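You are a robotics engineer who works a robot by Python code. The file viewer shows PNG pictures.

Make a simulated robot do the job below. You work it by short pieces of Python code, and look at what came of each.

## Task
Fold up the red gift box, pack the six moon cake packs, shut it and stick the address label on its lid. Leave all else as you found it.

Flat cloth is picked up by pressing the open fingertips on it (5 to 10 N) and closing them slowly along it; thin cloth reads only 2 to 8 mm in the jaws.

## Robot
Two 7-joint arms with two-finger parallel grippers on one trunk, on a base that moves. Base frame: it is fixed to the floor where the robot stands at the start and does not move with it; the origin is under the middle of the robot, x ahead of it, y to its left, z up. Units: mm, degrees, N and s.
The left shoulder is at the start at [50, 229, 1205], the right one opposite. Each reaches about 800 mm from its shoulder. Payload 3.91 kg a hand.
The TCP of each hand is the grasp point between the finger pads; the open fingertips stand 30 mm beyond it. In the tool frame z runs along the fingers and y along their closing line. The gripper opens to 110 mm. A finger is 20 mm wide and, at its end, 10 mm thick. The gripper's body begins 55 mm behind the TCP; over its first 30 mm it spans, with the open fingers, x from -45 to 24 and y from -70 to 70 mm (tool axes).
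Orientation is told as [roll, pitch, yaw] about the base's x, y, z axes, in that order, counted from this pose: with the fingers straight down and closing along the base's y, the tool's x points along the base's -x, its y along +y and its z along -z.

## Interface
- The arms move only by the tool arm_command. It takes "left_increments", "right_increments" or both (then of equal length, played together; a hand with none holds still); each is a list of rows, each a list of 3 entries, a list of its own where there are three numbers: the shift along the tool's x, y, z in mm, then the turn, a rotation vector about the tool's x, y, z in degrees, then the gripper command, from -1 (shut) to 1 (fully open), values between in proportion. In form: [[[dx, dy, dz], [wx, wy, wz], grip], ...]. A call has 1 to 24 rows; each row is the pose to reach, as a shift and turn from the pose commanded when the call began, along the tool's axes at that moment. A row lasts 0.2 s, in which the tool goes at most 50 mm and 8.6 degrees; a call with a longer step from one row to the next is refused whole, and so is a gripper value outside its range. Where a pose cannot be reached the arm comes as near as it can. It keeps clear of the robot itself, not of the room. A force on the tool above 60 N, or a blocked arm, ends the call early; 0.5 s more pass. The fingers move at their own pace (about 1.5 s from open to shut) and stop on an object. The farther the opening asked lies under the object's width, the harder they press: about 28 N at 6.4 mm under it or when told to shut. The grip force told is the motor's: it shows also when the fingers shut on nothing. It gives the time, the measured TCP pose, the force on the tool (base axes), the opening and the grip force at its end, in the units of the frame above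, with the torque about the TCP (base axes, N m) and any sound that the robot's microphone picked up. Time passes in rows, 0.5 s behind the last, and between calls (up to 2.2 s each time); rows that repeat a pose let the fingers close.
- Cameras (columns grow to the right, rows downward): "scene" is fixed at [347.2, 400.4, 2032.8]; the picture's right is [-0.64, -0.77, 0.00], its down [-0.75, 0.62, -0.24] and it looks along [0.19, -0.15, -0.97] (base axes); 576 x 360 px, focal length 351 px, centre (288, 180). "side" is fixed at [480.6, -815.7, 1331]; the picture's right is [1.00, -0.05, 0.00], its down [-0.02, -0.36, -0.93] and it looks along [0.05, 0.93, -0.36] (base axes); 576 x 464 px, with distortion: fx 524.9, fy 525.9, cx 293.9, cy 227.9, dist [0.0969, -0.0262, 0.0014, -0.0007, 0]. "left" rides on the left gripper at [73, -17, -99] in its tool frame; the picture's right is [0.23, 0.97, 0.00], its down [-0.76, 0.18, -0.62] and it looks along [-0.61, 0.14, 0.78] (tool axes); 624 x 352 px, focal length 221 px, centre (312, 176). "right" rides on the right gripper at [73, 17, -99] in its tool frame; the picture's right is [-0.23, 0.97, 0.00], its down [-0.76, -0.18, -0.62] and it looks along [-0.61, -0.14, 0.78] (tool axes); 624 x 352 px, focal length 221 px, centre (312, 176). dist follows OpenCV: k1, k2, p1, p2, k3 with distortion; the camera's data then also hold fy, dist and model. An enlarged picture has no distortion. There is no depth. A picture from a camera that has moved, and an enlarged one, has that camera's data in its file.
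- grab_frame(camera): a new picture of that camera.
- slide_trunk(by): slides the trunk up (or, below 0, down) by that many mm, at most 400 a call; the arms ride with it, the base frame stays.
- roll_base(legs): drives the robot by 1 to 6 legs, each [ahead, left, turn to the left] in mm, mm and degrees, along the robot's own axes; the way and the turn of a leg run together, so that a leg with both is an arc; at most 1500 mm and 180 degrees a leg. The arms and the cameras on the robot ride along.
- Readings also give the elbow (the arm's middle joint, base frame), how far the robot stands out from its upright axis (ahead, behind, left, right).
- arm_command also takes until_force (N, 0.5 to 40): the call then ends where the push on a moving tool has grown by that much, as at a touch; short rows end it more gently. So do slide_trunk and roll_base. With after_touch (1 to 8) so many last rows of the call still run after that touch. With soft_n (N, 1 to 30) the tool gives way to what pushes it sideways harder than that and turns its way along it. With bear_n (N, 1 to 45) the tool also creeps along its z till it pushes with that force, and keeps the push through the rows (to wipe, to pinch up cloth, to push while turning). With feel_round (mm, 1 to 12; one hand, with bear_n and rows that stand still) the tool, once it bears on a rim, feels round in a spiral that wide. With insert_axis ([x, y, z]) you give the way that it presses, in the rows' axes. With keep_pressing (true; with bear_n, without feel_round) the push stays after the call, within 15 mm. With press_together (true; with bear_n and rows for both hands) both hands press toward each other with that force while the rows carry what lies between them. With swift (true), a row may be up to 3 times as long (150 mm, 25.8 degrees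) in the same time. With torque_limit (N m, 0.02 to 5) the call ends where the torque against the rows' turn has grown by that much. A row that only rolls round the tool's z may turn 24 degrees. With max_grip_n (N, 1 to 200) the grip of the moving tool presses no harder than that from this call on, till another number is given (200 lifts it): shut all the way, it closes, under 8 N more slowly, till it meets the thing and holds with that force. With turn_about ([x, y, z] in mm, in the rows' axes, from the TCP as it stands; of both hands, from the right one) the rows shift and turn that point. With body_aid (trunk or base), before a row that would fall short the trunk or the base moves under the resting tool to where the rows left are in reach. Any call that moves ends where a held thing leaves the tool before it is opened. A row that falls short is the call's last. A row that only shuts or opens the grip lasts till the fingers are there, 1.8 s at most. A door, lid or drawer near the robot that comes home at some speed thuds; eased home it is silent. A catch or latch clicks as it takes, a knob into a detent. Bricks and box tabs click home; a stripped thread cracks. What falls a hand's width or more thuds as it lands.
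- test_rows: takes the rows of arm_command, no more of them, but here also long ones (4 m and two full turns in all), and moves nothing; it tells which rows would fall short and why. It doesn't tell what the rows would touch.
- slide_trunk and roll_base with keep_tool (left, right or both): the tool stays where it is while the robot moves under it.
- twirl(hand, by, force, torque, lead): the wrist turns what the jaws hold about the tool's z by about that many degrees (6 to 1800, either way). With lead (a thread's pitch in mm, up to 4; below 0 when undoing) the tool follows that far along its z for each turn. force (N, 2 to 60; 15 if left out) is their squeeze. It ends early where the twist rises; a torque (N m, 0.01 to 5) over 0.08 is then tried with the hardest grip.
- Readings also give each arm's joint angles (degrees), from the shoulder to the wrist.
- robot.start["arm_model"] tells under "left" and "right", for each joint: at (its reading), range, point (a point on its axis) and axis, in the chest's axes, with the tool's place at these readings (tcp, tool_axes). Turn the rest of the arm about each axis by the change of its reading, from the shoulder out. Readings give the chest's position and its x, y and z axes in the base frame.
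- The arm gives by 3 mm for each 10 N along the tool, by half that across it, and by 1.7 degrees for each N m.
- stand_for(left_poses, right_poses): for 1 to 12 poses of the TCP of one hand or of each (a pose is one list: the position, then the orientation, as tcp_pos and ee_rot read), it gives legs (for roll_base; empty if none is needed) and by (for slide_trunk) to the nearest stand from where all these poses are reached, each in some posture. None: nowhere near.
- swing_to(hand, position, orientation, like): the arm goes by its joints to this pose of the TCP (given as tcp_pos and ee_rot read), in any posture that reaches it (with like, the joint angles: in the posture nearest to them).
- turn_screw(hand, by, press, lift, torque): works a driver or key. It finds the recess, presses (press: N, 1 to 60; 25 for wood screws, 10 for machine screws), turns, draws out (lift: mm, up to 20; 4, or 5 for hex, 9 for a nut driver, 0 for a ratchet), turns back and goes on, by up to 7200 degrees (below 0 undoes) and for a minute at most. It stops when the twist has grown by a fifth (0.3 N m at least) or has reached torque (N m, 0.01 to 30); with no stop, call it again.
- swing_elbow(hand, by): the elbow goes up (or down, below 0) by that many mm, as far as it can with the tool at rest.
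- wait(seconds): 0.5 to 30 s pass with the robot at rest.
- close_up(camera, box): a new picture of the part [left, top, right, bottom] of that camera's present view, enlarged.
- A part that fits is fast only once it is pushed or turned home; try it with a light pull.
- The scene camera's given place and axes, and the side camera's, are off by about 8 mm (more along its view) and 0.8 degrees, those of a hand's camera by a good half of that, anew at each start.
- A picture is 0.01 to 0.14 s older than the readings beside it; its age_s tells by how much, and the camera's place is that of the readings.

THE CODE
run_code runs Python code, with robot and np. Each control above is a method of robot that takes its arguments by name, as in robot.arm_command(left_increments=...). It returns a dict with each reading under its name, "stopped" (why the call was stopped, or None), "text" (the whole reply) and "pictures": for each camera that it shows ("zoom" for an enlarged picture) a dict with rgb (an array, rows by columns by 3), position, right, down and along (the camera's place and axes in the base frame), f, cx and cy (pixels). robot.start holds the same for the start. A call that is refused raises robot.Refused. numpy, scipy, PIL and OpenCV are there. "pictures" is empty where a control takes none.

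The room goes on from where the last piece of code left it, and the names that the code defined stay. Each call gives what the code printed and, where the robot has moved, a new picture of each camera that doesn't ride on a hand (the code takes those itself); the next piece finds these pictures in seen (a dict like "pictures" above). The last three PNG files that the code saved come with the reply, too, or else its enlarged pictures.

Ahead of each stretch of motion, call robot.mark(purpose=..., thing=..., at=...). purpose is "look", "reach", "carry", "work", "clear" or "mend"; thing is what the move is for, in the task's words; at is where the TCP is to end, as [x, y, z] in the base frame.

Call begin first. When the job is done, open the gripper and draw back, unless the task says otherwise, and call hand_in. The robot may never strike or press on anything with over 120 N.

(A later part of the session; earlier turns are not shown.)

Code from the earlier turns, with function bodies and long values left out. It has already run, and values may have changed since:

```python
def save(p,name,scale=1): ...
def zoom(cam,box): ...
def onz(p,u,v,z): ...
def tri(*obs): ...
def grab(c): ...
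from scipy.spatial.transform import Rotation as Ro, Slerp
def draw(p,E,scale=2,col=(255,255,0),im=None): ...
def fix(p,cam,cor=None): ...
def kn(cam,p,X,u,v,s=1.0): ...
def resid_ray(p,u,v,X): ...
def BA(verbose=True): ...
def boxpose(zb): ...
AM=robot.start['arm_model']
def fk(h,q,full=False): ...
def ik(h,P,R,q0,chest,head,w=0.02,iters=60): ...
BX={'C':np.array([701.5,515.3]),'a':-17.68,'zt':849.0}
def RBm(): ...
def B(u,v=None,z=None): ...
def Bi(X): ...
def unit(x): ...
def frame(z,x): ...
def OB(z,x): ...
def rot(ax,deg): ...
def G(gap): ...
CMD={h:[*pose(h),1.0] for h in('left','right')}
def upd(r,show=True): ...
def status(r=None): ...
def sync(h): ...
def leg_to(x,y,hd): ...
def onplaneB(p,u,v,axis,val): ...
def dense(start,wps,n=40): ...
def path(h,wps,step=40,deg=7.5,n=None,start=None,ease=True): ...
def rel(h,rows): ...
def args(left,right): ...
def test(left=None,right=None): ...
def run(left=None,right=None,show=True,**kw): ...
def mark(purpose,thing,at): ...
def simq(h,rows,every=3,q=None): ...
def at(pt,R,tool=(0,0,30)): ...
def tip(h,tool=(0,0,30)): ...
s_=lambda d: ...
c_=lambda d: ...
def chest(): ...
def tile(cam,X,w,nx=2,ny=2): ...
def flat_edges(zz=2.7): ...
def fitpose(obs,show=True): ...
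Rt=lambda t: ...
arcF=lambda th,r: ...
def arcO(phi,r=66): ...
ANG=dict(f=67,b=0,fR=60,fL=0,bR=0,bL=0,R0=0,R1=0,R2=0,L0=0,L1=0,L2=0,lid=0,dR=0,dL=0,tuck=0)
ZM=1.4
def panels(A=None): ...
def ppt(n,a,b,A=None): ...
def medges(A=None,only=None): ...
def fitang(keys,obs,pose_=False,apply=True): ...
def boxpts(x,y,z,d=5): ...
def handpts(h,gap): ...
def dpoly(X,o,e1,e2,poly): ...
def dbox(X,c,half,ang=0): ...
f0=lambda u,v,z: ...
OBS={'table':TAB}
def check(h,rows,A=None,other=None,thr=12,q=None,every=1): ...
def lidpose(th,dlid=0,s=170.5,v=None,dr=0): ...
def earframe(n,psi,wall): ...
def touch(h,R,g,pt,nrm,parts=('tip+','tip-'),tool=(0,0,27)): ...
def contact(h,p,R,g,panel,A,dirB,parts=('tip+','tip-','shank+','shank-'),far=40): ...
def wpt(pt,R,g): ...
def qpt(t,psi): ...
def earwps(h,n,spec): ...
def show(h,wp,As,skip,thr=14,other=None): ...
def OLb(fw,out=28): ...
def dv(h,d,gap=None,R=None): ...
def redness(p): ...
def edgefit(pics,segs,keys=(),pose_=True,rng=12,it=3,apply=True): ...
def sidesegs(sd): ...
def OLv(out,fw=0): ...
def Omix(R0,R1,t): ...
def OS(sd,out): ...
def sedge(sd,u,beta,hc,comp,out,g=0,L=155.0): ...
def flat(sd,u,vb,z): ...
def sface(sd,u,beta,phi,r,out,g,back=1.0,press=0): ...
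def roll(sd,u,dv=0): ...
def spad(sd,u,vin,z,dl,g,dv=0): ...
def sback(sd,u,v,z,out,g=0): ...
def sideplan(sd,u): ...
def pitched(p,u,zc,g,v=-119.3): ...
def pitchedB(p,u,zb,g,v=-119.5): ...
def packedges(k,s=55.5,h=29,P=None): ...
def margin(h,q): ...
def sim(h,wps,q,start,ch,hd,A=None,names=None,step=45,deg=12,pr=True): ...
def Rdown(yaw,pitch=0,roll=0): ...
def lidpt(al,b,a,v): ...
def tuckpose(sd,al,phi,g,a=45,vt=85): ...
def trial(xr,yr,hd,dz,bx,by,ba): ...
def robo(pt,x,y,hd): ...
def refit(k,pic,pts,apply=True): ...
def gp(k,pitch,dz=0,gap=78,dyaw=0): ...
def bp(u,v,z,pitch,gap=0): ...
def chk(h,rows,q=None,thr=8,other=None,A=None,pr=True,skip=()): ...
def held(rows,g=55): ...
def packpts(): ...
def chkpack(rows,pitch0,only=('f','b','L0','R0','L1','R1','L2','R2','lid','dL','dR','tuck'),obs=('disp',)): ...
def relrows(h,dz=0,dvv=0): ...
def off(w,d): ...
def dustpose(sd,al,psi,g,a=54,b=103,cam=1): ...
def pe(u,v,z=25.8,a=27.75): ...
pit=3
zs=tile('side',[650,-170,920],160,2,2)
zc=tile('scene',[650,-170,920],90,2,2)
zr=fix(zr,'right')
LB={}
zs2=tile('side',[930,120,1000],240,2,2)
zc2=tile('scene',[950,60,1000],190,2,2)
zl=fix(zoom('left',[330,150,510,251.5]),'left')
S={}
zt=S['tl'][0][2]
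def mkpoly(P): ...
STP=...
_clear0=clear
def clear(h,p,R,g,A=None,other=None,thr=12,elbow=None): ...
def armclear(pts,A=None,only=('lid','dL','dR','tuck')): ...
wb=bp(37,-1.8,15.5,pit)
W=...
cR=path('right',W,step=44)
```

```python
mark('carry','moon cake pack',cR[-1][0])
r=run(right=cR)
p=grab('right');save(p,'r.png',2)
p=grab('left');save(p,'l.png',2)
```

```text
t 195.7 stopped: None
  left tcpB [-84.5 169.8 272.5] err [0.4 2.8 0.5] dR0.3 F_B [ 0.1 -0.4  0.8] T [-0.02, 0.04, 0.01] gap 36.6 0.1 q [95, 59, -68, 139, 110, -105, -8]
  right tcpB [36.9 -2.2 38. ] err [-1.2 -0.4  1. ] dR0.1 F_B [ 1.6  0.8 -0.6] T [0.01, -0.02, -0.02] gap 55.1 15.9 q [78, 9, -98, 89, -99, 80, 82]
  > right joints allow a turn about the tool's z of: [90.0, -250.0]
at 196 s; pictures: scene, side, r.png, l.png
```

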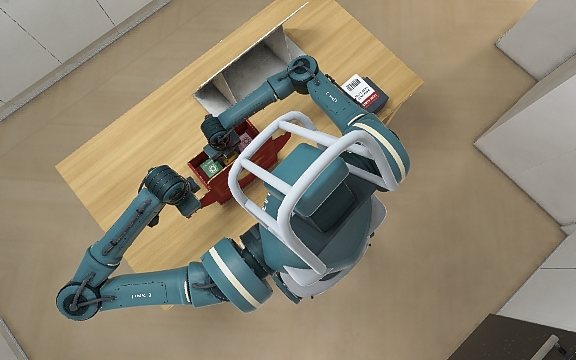

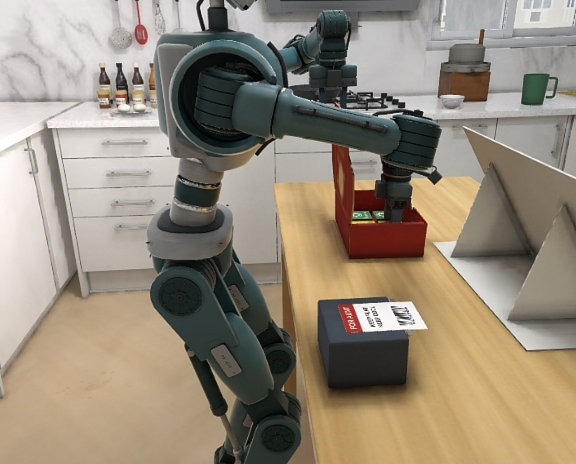

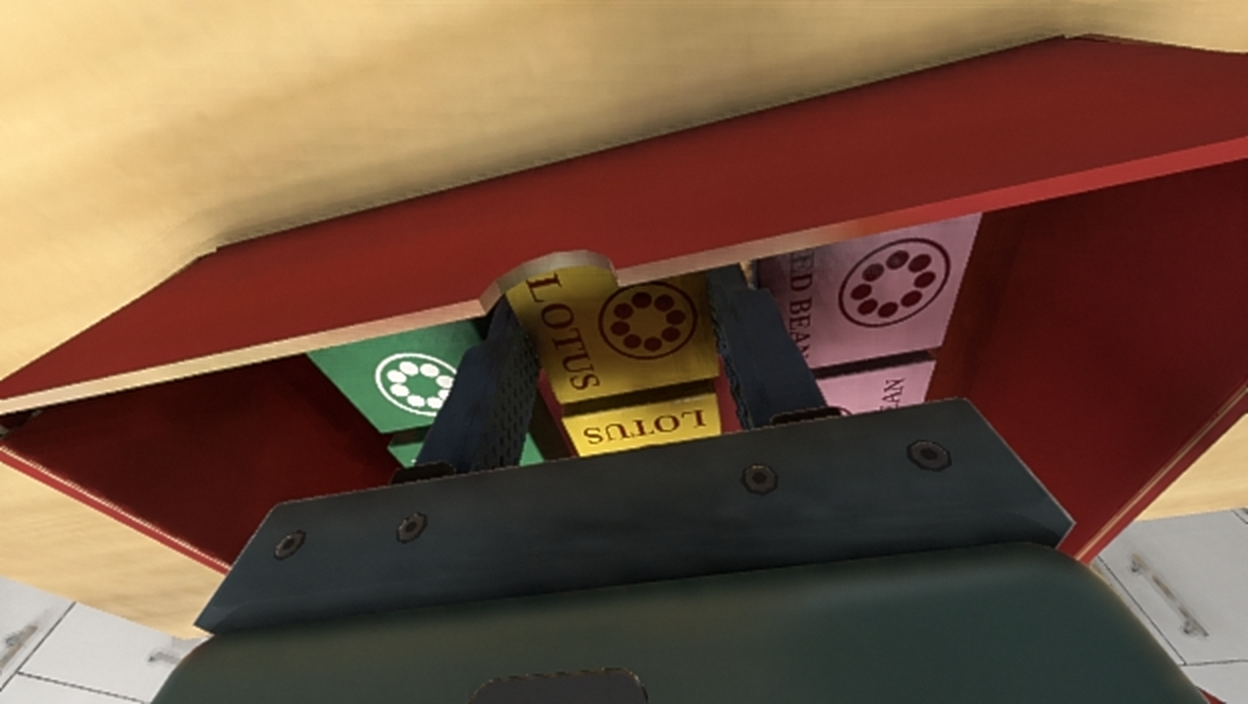

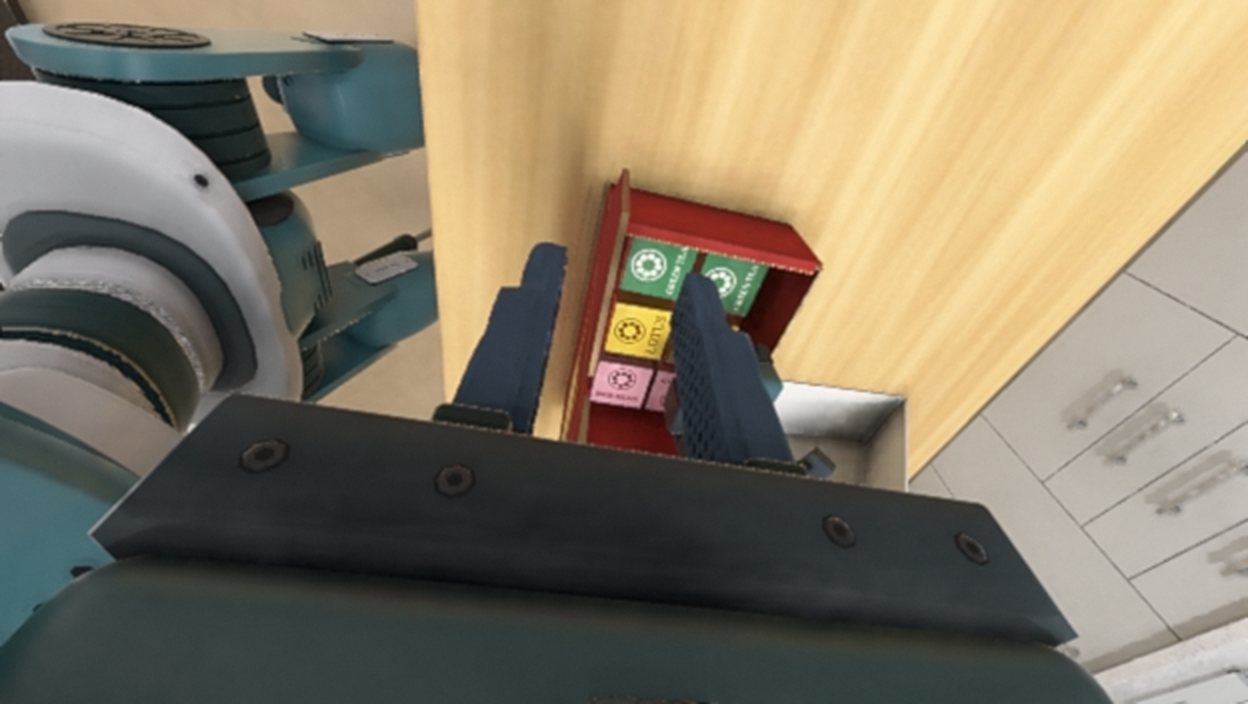

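```python
OUT2=['lid','dL','dR','tuck','f','b','L1','R1','R0','L0']
zs=tile('side',B([-20,-60,150]),210,2,2);save(draw(zs,medges(None,OUT2),1),'zs.png')
zl=fix(zoom('left',[230,70,460,199.7]),'left');save(draw(zl,medges(None,OUT2),2),'zl.png')
zc=tile('scene',B([-30,30,120]),150,2,2);save(draw(zc,medges(None,OUT2),1),'zc.png')
print(BX,ZM)
```

```text
{'C': array([733.8, 324.9]), 'a': -0.1, 'zt': 850.0} 1.4
at 196 s; pictures: zs.png, zl.png, zc.png
```

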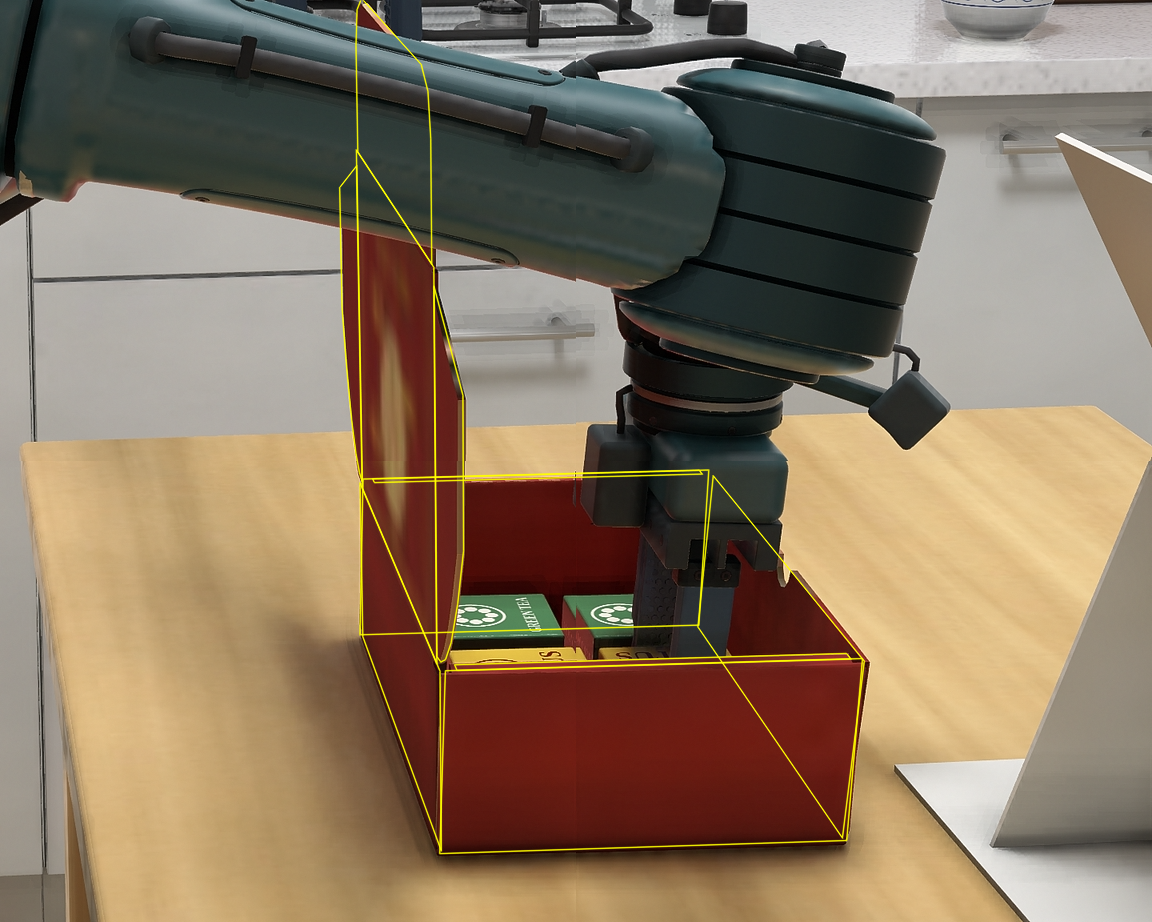

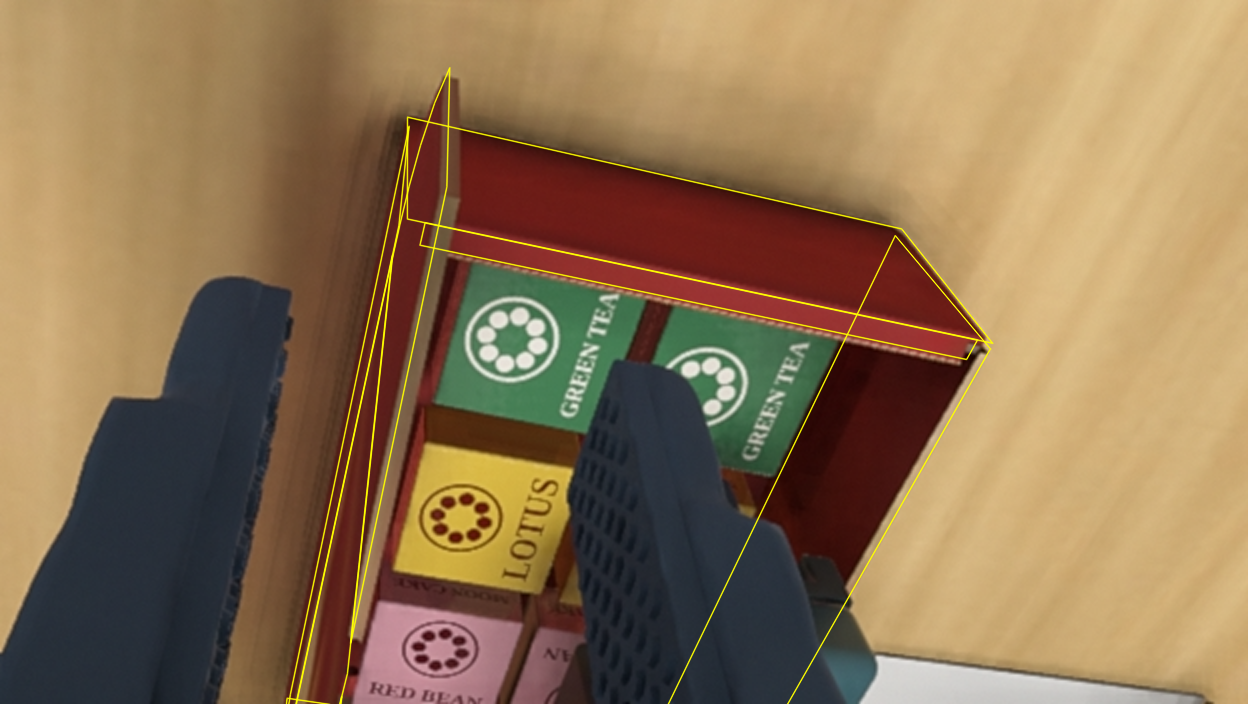

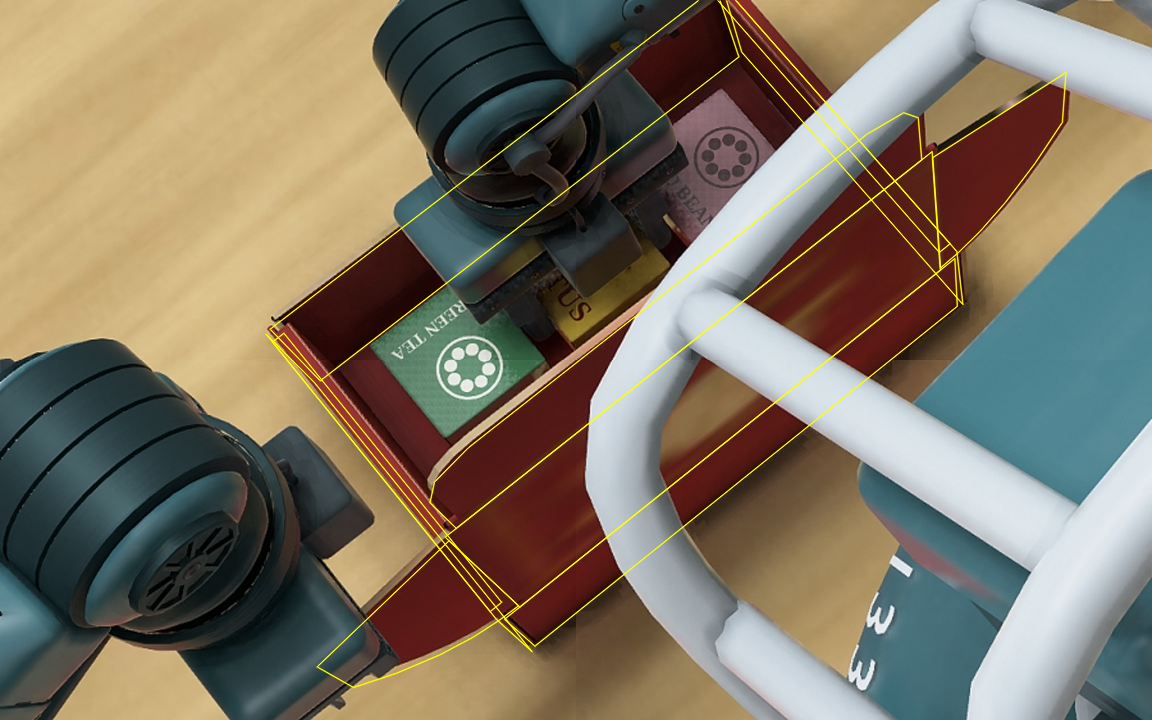

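```python
OBS['y2']=(B([37,-2,15]),np.array([27.8,27.8,12.2]),0)
def AA(al,pl=90,pr=None,phi=0): return {'lid':180-ANG['b']-al,'dL':pl,'dR':pl if pr is None else pr,'tuck':phi}
def Lpinch(al,psi,gap,a=54,b=103):
    o,d,e,_=panels(AA(al,psi))['dL'];R=OB(-e,d);return [at(o+a*d+b*e,R),R,G(gap)]
TIP=boxpts((-10,10),(-10,10),(2,30),4)
def Rpush(al,psi,R,a=47,b=100,stand=0):
    o,d,e,_=panels(AA(al,psi))['dR'];m=np.cross(d,e)
    n=np.array([s_(al),0,-c_(al)]);m=-n*c_(psi)+np.array([0,-1,0])*s_(psi)
    Rb=RBm().T@R;Q=(TIP-[0,0,30])@Rb.T;h=Q@m
    wgt=np.exp(-(h-h.min())/2.);sp=(Q*wgt[:,None]).sum(0)/wgt.sum();sp=sp-m*(sp@m)
    tipc=o+a*d+b*e-sp*0.6+m*(1.4-h.min()+stand)
    return [at(tipc,R),R,-1.0]
def Rtuck(al,phi,gap,a=49,vt=87,beta=15):
    o,V_,d,_=panels(AA(al,90,None,phi))['tuck'];R=OB(V_*c_(beta)+d*s_(beta),d*c_(beta)-V_*s_(beta));return [at(o+a*d-vt*V_,R),R,G(gap)]
Rp0=OB([0.3,0.72,-0.62],[1,0,0]);Rp1=OB([0.12,0.86,-0.5],[1,0,0.15]);Rp2=OB([0.1,0.97,-0.2],[1,0,0.55])
def mixR(a,b,t): return Slerp([0,1],Ro.from_matrix([a,b]))([t]).as_matrix()[0]
ALE=42;PS=98
fold=[(92,ps) for ps in np.linspace(0,PS,15)[1:]];low=[(al,PS-3*(92-al)/(92-ALE)) for al in np.linspace(92,ALE,9)[1:]]
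sL=[Lpinch(al,min(ps,94),0) for al,ps in fold]+[Lpinch(al,94 if al>50 else 92,0) for al,ps in low]
sR=[Rpush(al,ps,mixR(Rp0,Rp1,ps/PS)) for al,ps in fold]+[Rpush(al,ps,mixR(Rp1,Rp2,(92-al)/(92-ALE))) for al,ps in low]
As=[AA(al,ps) for al,ps in fold+low]
w0=dv('right',[0,0,-2.5],60.5)
pre=Rpush(92,0,Rp0,stand=8)
W=[off(w0,[0,0,40]),[B([22,-12,122]),Rdown(0,2,3),G(50)],[B([0,-110,155]),mixR(Rdown(0,2),Rp0,.35),G(25)],[B([-45,-212,190]),mixR(Rdown(0,2),Rp0,.75),G(5)],[B([-100,-222,200]),Rp0,-1],pre]
aR=[w0]+path('right',W,step=40,start=w0)
q=chk('right',aR,other=CMD['left'],thr=15,skip=('g2','p2','y2','base','table'))
q2=chk('right',sR,q,other=sL,A=As,thr=15,skip=('dR',))
qL=chk('left',[Lpinch(92,0,36,b=b) for b in(150,125,103)],thr=12,skip=('dL',));qL2=chk('left',sL,qL,other=sR,A=As,thr=12,skip=('dL',))
test(right=aR+sR);test(left=[Lpinch(92,0,36)]+sL)
tk=[(ALE,0),(ALE,20),(ALE,40),(40,60),(37,80),(33,95),(29,101),(25,101),(22.5,101)]
show('right',[Rpush(92,0,Rp0),sR[13],sR[-1]]+[Rtuck(al,ph,3) for al,ph in tk],[AA(92,0),As[13],As[-1]]+[AA(al,89,None,ph) for al,ph in tk],('tuck',),thr=30)
```

```text
r 13 rows e39 arm (55, 'fore', 'tuck', 4) lim (1, 4, 9) q [121, 89, -138, 143, -66, 34, 35] elb [-290, -574, 351] [((6.6, 11), ('tip-', 'dR')), ((6.8, 11), ('tip+', 'dR')), ((14.7, 12), ('shank-', 'dR'))]
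r 22 rows e30 arm (73, 'fore', 'disp', 21) lim (1, 4, 0) q [56, 64, -89, 110, -12, 33, -52] elb [-182, -532, 269] [((13.1, 21), ('tip+', 'R1')), ((13.1, 21), ('tip+', 'R2')), ((14.4, 21), ('tip+', 'R0'))]
l 3 rows e1 arm (81, 'fore', 'tuck', 2) lim (1, 4, 1) q [83, 61, -71, 143, 97, -100, -8] elb [-151, 456, 342] []
l 22 rows e0 arm (47, 'fore', 'tuck', 21) lim (1, 6, 19) q [81, 24, -93, 68, 119, -114, -133] elb [-31, 304, 306] [((6.3, 13), ('body', 'tuck'))]
test(35): right hand would fall short: row 7, 8, 9, 10, 11, 12, 13, 14 (row 7: joint 4 at its end (1 is at the shoulder); short by 19.0 mm and 4.0 degrees; another posture of the arm reaches the last pose; with body_aid the robot looks for a place from which the rows are in reach)
test(23): every row is in reach
{'lid': 0, 'dL': 0, 'dR': 0, 'tuck': 0} [ -97. -157.  173.] q [114, 88, -131, 143, -68, 33, 38] IK35 [(0.0, 'tip-', 'dR'), (0.3, 'tip+', 'dR'), (6.7, 'shank-', 'dR'), (7.1, 'shank+', 'dR')]
{'lid': 0, 'dL': np.float64(98.0), 'dR': np.float64(98.0), 'tuck': 0} [ -35. -114.  175.] q [108, 72, -126, 136, -52, 20, 23]  [(-0.0, 'tip-', 'dR'), (5.2, 'tip+', 'dR'), (20.1, 'shank-', 'dR'), (28.4, 'shank+', 'dR')]
{'lid': np.float64(50.0), 'dL': np.float64(95.0), 'dR': np.float64(95.0), 'tuck': 0} [  26. -113.  106.] q [55, 64, -88, 110, -14, 33, -51]  [(-0.0, 'tip-', 'dR'), (3.1, 'tip+', 'dR'), (13.1, 'tip+', 'R1'), (13.1, 'tip+', 'R2')]
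{'lid': 50, 'dL': 89, 'dR': 89, 'tuck': 0} [ 69. -87. 213.] q [44, 57, -68, 109, 4, 34, -73]  [(28.3, 'shank+', 'lid'), (28.3, 'shank-', 'lid'), (37.5, 'cam', 'stand')]
{'lid': 50, 'dL': 89, 'dR': 89, 'tuck': 20} [ 78. -87. 199.] q [50, 58, -75, 110, 7, 30, -56]  [(28.3, 'shank+', 'lid'), (28.3, 'shank-', 'lid')]
{'lid': 50, 'dL': 89, 'dR': 89, 'tuck': 40} [ 82. -87. 182.] q [57, 59, -83, 110, 9, 26, -37]  [(26.7, 'shank+', 'dR'), (28.3, 'shank+', 'lid'), (28.3, 'shank-', 'lid')]
{'lid': 52, 'dL': 89, 'dR': 89, 'tuck': 60} [ 83. -87. 160.] q [67, 59, -95, 109, 11, 25, -16]  [(16.6, 'shank+', 'dR'), (22.1, 'tip+', 'dR'), (28.3, 'shank+', 'lid'), (28.3, 'shank-', 'lid')]
{'lid': 55, 'dL': 89, 'dR': 89, 'tuck': 80} [ 77. -87. 137.] q [76, 57, -107, 107, 12, 26, 6]  [(4.8, 'shank+', 'dR'), (11.0, 'tip+', 'dR'), (21.3, 'shank-', 'dR'), (22.3, 'tip-', 'dR')]
{'lid': 59, 'dL': 89, 'dR': 89, 'tuck': 95} [ 71. -87. 118.] q [83, 54, -116, 105, 14, 30, 23]  [(-1.2, 'shank+', 'dR'), (2.5, 'tip+', 'dR'), (14.1, 'shank-', 'dR'), (14.7, 'tip-', 'dR')]
{'lid': 63, 'dL': 89, 'dR': 89, 'tuck': 101} [ 69. -87. 105.] q [85, 51, -121, 102, 16, 33, 32]  [(-1.3, 'shank+', 'dR'), (-0.5, 'tip+', 'dR'), (11.1, 'shank-', 'dR'), (11.4, 'tip-', 'dR')]
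{'lid': 67, 'dL': 89, 'dR': 89, 'tuck': 101} [ 70. -87.  95.] q [84, 50, -122, 100, 16, 35, 34]  [(-1.3, 'shank+', 'dR'), (-0.5, 'tip+', 'dR'), (8.0, 'shank+', 'R1'), (8.0, 'shank+', 'R2')]
{'lid': 69.5, 'dL': 89, 'dR': 89, 'tuck': 101} [ 71. -87.  88.] q [84, 49, -123, 98, 17, 36, 36]  [(-1.3, 'shank+', 'dR'), (-0.5, 'tip+', 'dR'), (2.1, 'shank+', 'R1'), (2.1, 'shank+', 'R2')]
at 196 s; pictures: scene, side
```

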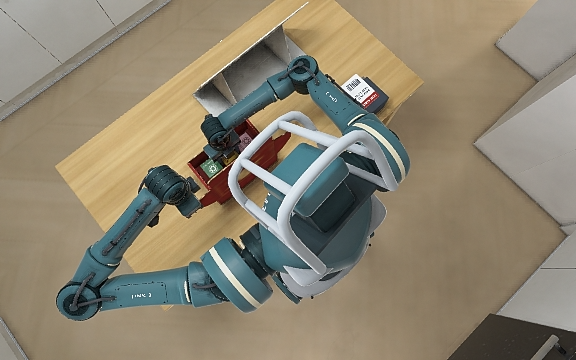

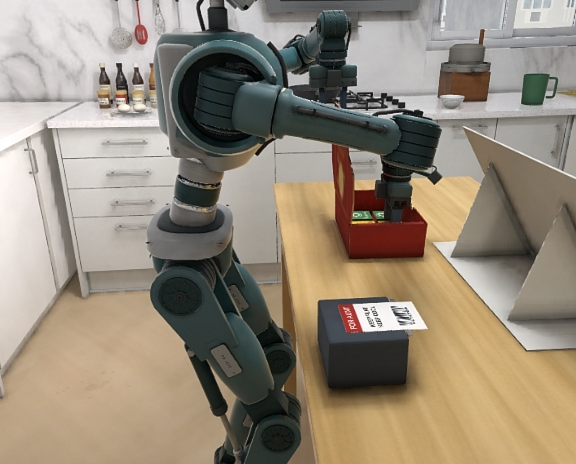

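```python
Rp0=OB([0.0,0.96,-0.27],[1,0,0]);Rp1=OB([0.03,0.95,-0.3],[1,0,0.15]);Rp2=OB([0.1,0.97,-0.2],[1,0,0.55])
sR=[Rpush(al,ps,mixR(Rp0,Rp1,ps/PS),a=52-5*ps/PS) for al,ps in fold]+[Rpush(al,ps,mixR(Rp1,Rp2,(92-al)/(92-ALE))) for al,ps in low]
pre=Rpush(92,0,Rp0,a=52,stand=8)
R0=CMD['right'][1]
def tw(pt,R,g): return [at(pt,R),R,G(g)]
W=[off(w0,[0,0,40]),tw([26,-5,96],Rdown(0,2,3),54),tw([8,-85,122],mixR(R0,Rp0,.35),25),tw([-30,-180,155],mixR(R0,Rp0,.75),5),tw([-78,-198,172],Rp0,0),tw([-106,-182,176],Rp0,0),pre]
aR=[w0]+path('right',W,step=36,start=w0)
q=chk('right',aR,other=CMD['left'],thr=15,skip=('g2','p2','y2','base','table'))
q2=chk('right',sR,q,other=sL,A=As,thr=15,skip=('dR',))
test(right=aR);test(right=aR[-1:]+sR)
for r_ in aR: print(np.round(Bi(r_[0]+r_[1]@[0,0,30])),np.round(r_[1][:,2],2),round(r_[2],2))
```

```text
r 16 rows e0 arm (63, 'fore', 'dR', 0) lim (7, 4, 15) q [45, 90, -76, 137, -22, 37, -13] elb [-294, -574, 345] [((6.8, 15), ('shank-', 'dR')), ((8.0, 15), ('tip-', 'dR')), ((8.4, 15), ('tip+', 'dR')), ((8.6, 15), ('shank+', 'dR'))]
r 22 rows e0 arm (62, 'fore', 'disp', 21) lim (10, 4, 0) q [38, 62, -66, 110, -31, 36, -37] elb [-206, -528, 231] [((13.1, 21), ('tip+', 'R1')), ((13.1, 21), ('tip+', 'R2')), ((14.4, 21), ('tip+', 'R0'))]
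test(16): every row is in reach
test(23): every row is in reach
[37. -2.  5.] [-0.1  0.  -1. ] 0.1
[37. -2. 39.] [-0.1  0.  -1. ] 0.1
[33. -2. 73.] [-0.  0. -1.] 0.04
[24. -6. 99.] [-0.   0.1 -1. ] -0.07
[ 19. -26. 108.] [-0.   0.2 -1. ] -0.23
[ 14. -56. 115.] [-0.   0.3 -0.9] -0.39
[  8. -85. 122.] [-0.   0.4 -0.9] -0.55
[   1. -110.  130.] [-0.   0.6 -0.8] -0.63
[  -7. -137.  138.] [-0.   0.7 -0.8] -0.72
[ -17. -162.  147.] [-0.   0.7 -0.7] -0.81
[ -28. -179.  154.] [-0.   0.8 -0.6] -0.9
[ -45. -189.  161.] [-0.   0.9 -0.5] -0.94
[ -65. -196.  168.] [-0.   0.9 -0.4] -0.97
[ -87. -196.  173.] [ 0.   1.  -0.3] -1.0
[-106. -172.  176.] [ 0.   1.  -0.3] -1.0
[-106. -157.  173.] [ 0.   1.  -0.3] -1.0
at 196 s; pictures: scene, side
```

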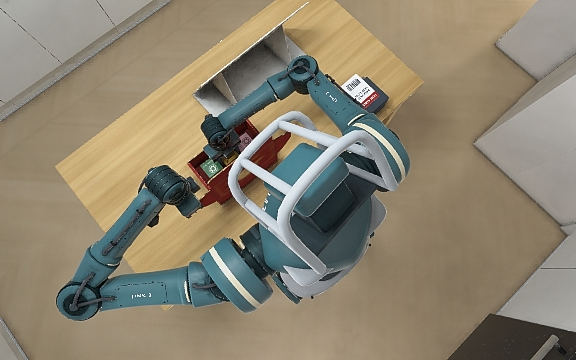

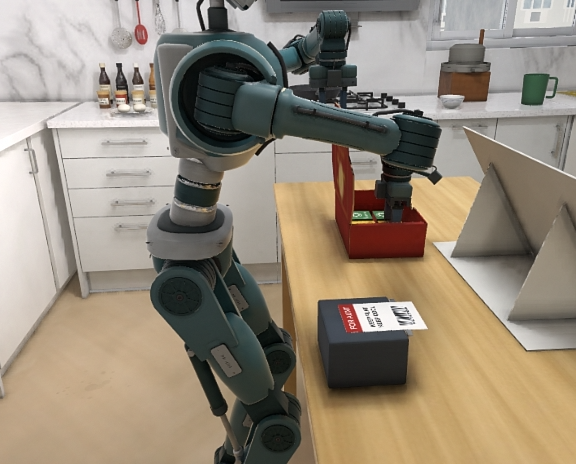

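```python
W=[off(w0,[0,0,40]),tw([26,-5,96],Rdown(0,2,3),54),tw([8,-85,122],mixR(R0,Rp0,.35),25),tw([-30,-184,155],mixR(R0,Rp0,.75),5),tw([-80,-205,172],Rp0,0),tw([-112,-188,176],Rp0,0),pre]
aR=[w0]+path('right',W,step=36,start=w0)
comp=np.array([0,-2.5,0])
lp=path('left',[off(Lpinch(91.5,0,28,b=132),comp),off(Lpinch(91.7,0,16),comp)],step=14)
aL=[CMD['left']]*(len(aR)-len(lp))+lp+[off(Lpinch(91.7,0,0),comp)]
chk('right',aR,other=aL,thr=15,skip=('g2','p2','y2','base','table'))
if test(left=aL,right=aR):
    mark('reach','dust flaps of the gift box',pre[0])
    r=run(left=aL,right=aR,max_grip_n=24)
    save(grab('right'),'r.png',2);save(grab('left'),'l.png',2)
```

```text
r 16 rows e0 arm (63, 'fore', 'dR', 0) lim (7, 4, 15) q [46, 90, -76, 137, -22, 37, -13] elb [-294, -574, 345] [((6.8, 15), ('shank-', 'dR')), ((8.0, 15), ('tip-', 'dR')), ((8.4, 15), ('tip+', 'dR')), ((8.6, 15), ('shank+', 'dR'))]
test(17): every row is in reach
t 200.4 stopped: None
  left tcpB [-87.3 164.8 209.1] err [-1.2  0.4 -0.7] dR0.3 F_B [0.3 1.2 0.2] T [-0.05, -0.04, 0.03] gap 2.2 27.9 q [86, 60, -74, 143, 97, -99, -7]
  right tcpB [-107.3 -186.7  179. ] err [-1.8 -1.  -2.6] dR0.3 F_B [0.1 0.3 0.4] T [-0.0, 0.01, -0.02] gap 0.1 13.6 q [44, 90, -75, 136, -22, 37, -14]
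  > left joints allow a turn about the tool's z of: [160.0, -180.0]
  > right joints allow a turn about the tool's z of: [180.0, -150.0]
at 200 s; pictures: scene, side, r.png, l.png
```

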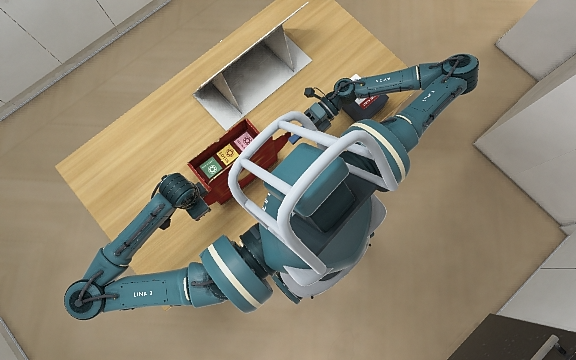

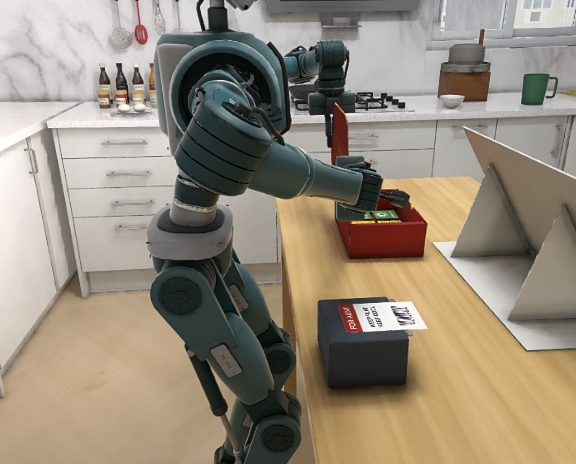

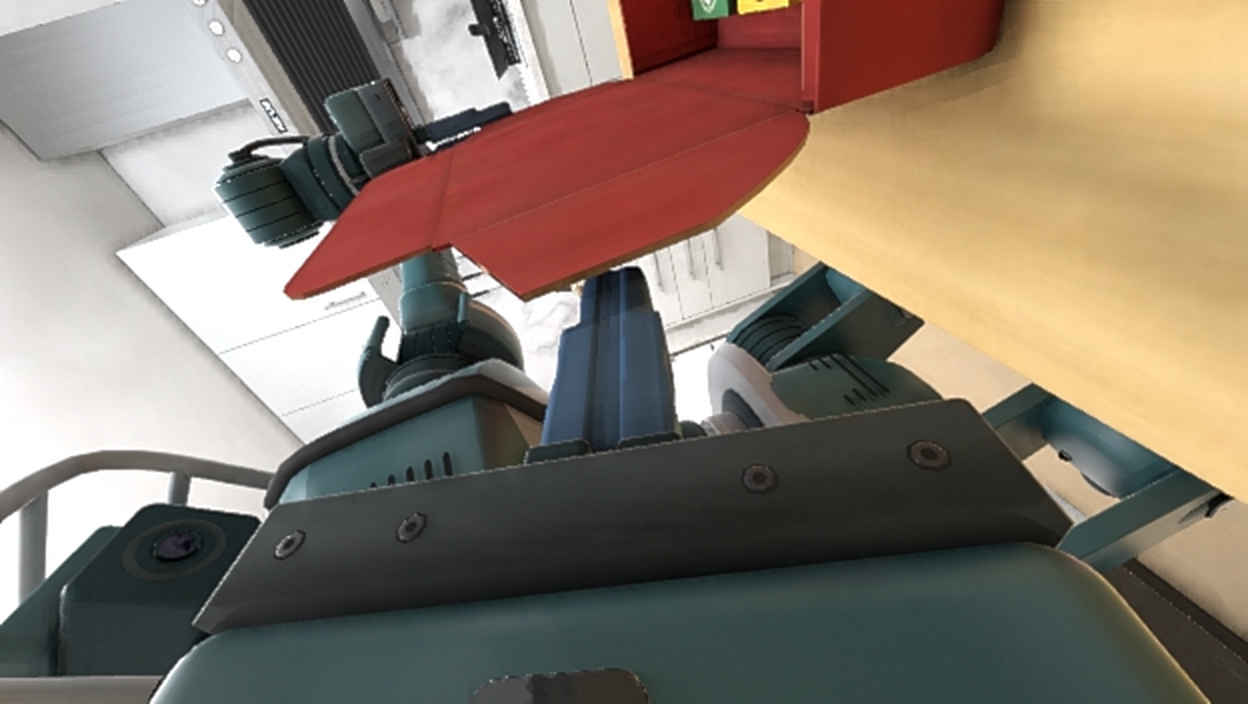

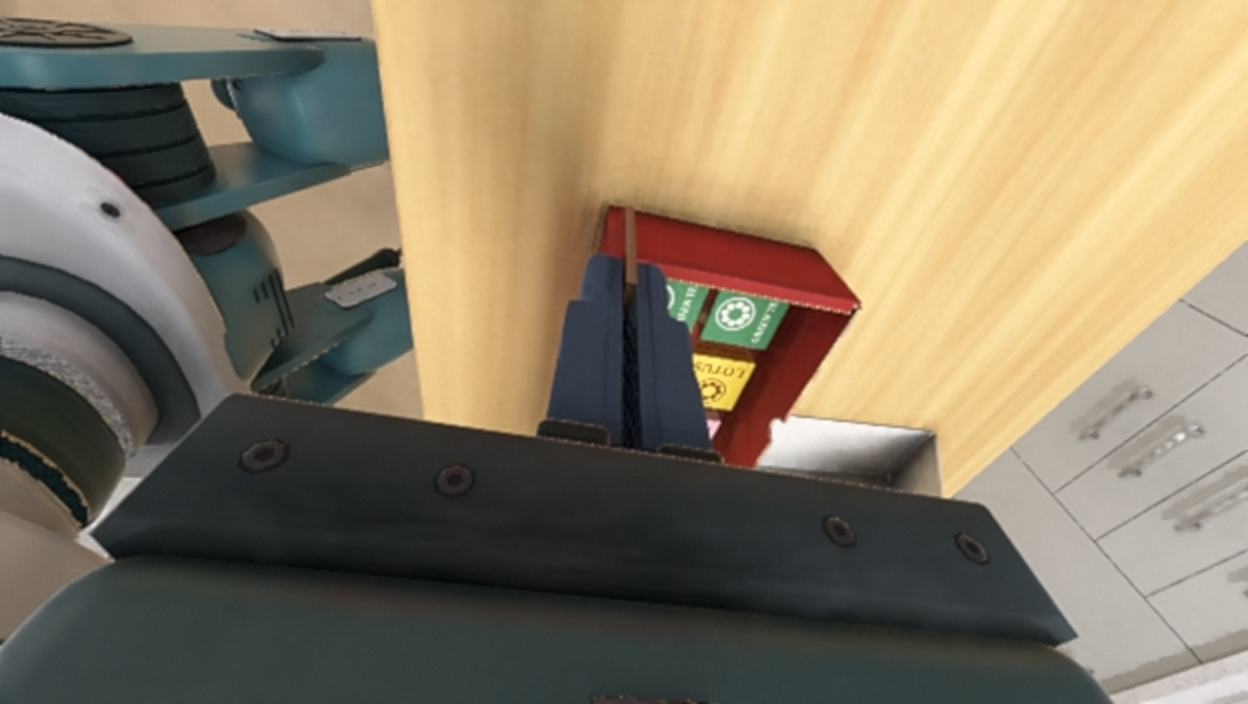

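```python
zr=fix(zoom('right',[120,0,440,180.5]),'right');save(draw(zr,medges(AA(92,0),['lid','dL','dR','tuck','b','R0','R1']),2),'zr.png')
zl=fix(zoom('left',[260,90,440,191.5]),'left');save(draw(zl,medges(AA(92,0),['lid','dL','b','L0','L1','f']),2),'zl.png')
```

```text
at 200 s; pictures: zr.png, zl.png
```

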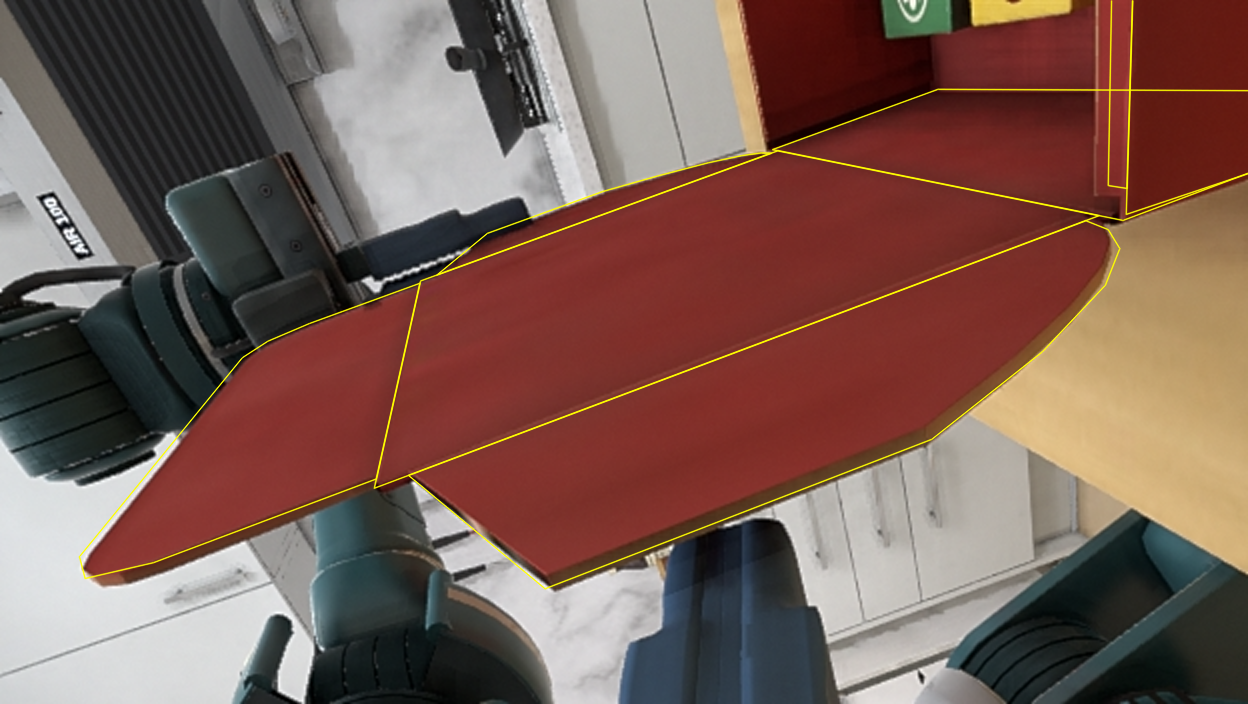

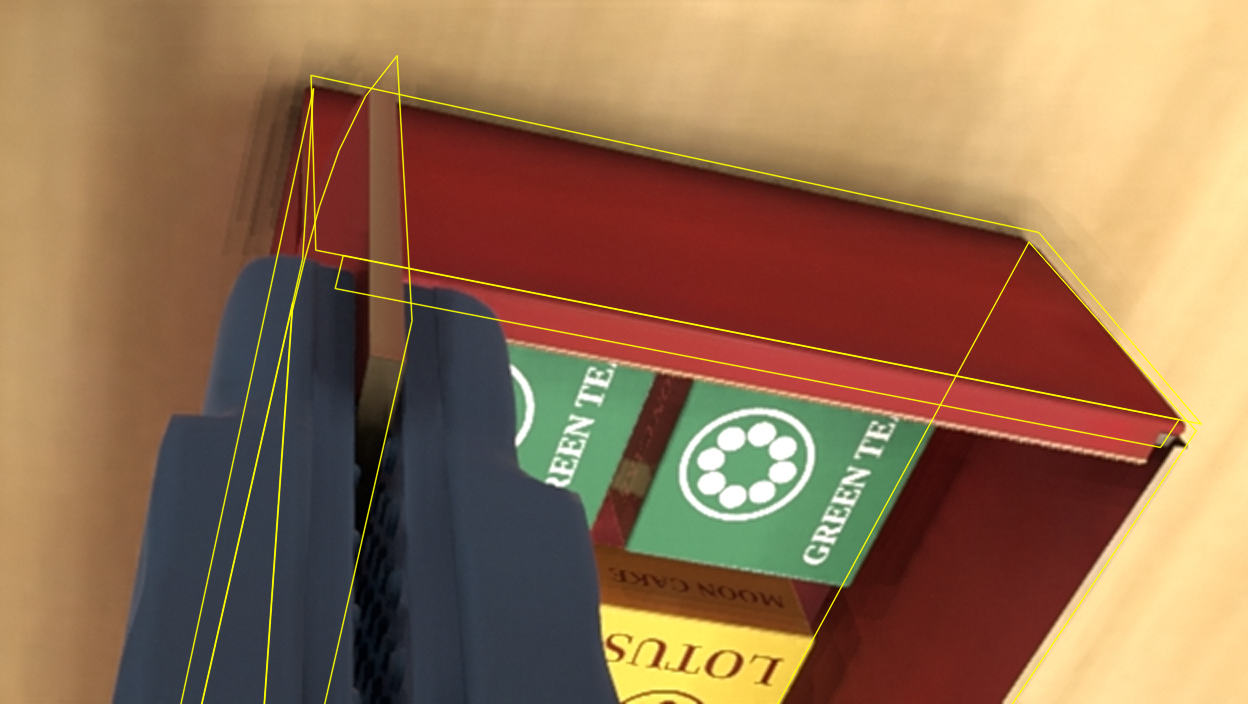

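```python
oL=np.array([0,-1.3,0])
psL=lambda ps: ps*94/PS
sL=[off(Lpinch(al,psL(ps),0,a=53),oL) for al,ps in fold]
sR=[off(Rpush(al,ps,mixR(Rp0,Rp1,ps/PS),a=52-5*ps/PS),[1,0.5,1]) for al,ps in fold]
if test(left=sL,right=sR):
    mark('work','dust flaps of the gift box',sR[-1][0])
    r=run(left=sL,right=sR)
    A=AA(92,94,98)
    pr=fix(grab('right'),'right');pl=fix(grab('left'),'left')
    save(draw(pr,medges(A,['lid','dL','dR','tuck','b','R0','R1','f']),2),'r.png');save(draw(pl,medges(A,['lid','dL','dR','b','L0','L1','f']),2),'l.png')
    zc=tile('scene',B([-30,30,120]),150,2,2);save(draw(zc,medges(A,OUT2),1),'zc.png')
```

```text
test(14): every row is in reach
t 203.6 stopped: None
  left tcpB [-34.5 108.1 210.2] err [-0.6  0.1 -1.4] dR0.4 F_B [ 0.1 -1.2 -0.3] T [0.17, 0.22, 0.12] gap 2.2 28.0 q [85, 44, -75, 130, 93, -101, -99]
  right tcpB [ -37.1 -138.8  186.2] err [-0.9  1.2  1.1] dR0.5 F_B [-1.4 -0.1  0.4] T [0.01, 0.02, 0.06] gap 0.1 13.7 q [56, 73, -77, 129, -37, 32, 1]
  > left joints allow a turn about the tool's z of: [70.0, -270.0]
  > right joints allow a turn about the tool's z of: [220.0, -200.0]
at 204 s; pictures: scene, side, r.png, l.png, zc.png
```

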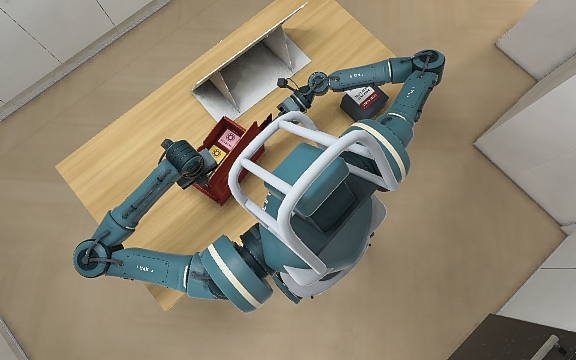

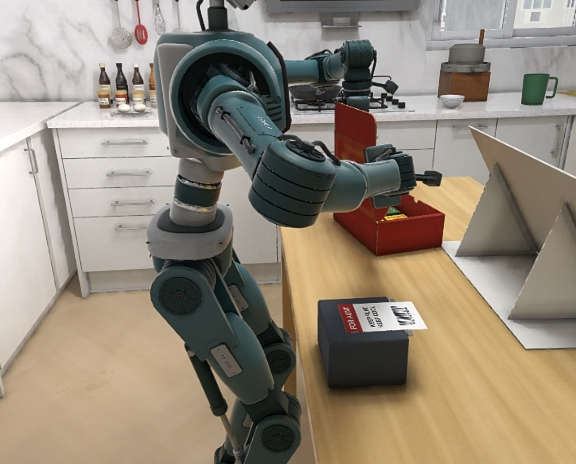

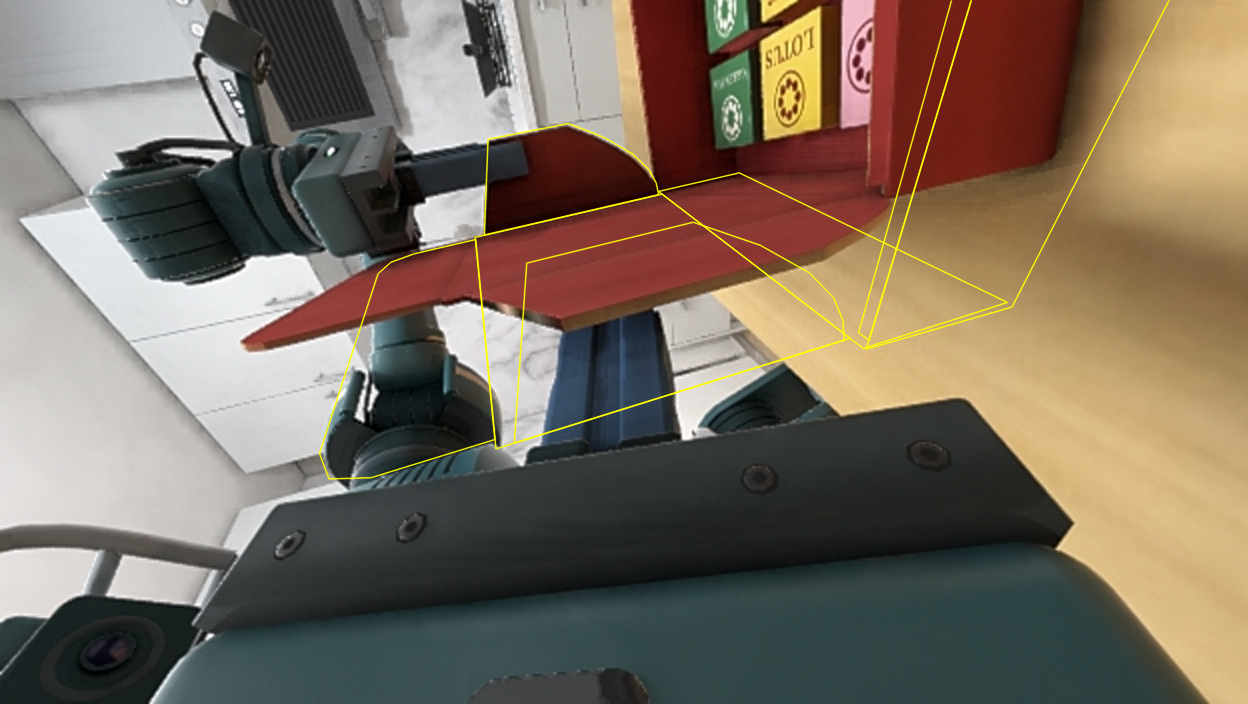

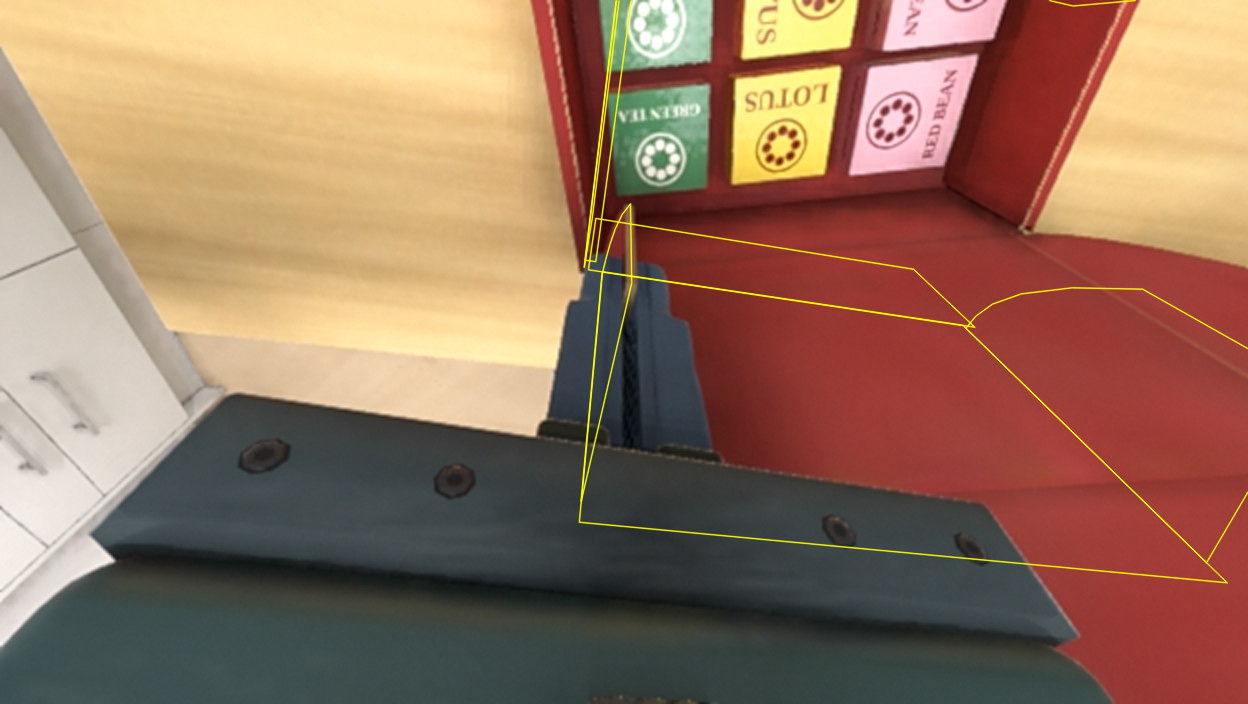

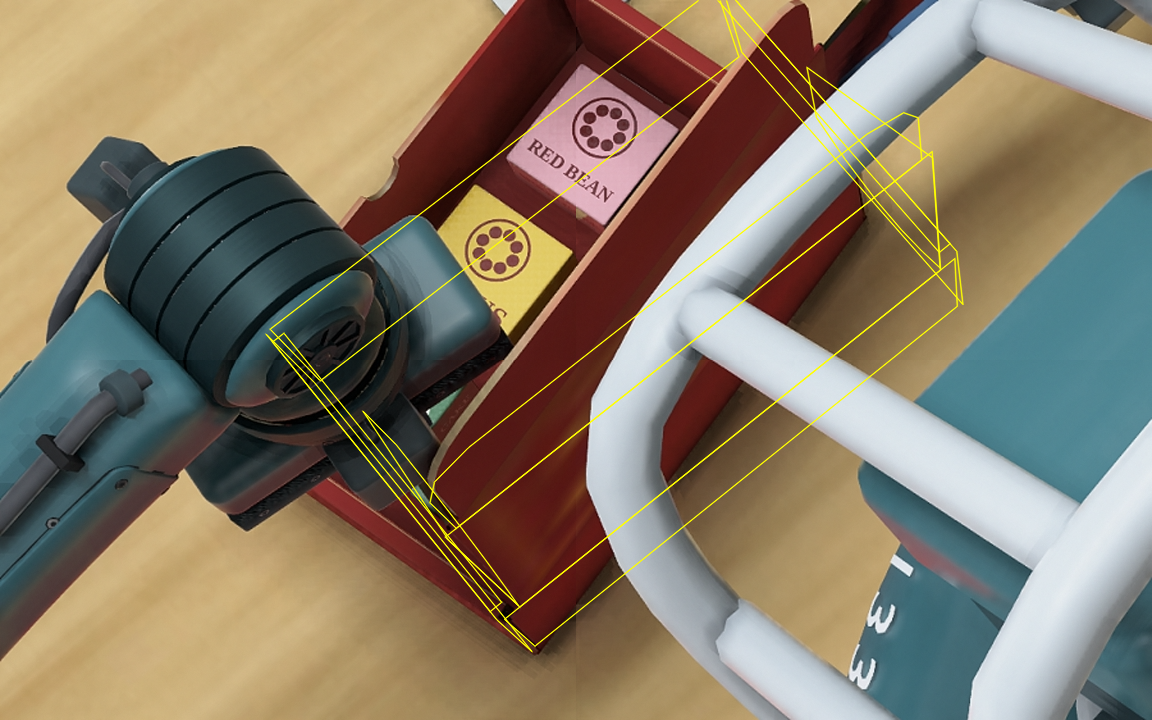

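```python
piv=B([-86,112,0])[:2]
def setyaw(a,piv=piv,pb=(-86,112)):
    BX['a']=a;BX['C']=piv-(rot([0,0,1],a)@np.array([*pb,0]))[:2]
BX0=dict(BX)
setyaw(16.5);ANG.update(dL=110,dR=5,lid=0)
zs=tile('side',B([0,-60,90]),210,2,2);save(draw(zs,medges(None,OUT2),1),'zs.png')
zc=tile('scene',[790,260,900],170,2,2)
E=[(np.array(a_,float),np.array(b_,float)) for a_,b_ in [([898.4,271.1,1113.7],[910.5,-149.7,1113.7]),([868.8,186.6,853],[929.6,187,1056.1]),([877.3,-66.4,853],[937.9,-64.8,1057])]]
save(draw(zc,medges(None,OUT2)+E,1),'zc.png')
save(draw(pr,medges(None,['lid','dL','dR','tuck','b','R0','R1','f']),2),'r.png')
```

```text
at 204 s; pictures: zs.png, zc.png, r.png
```

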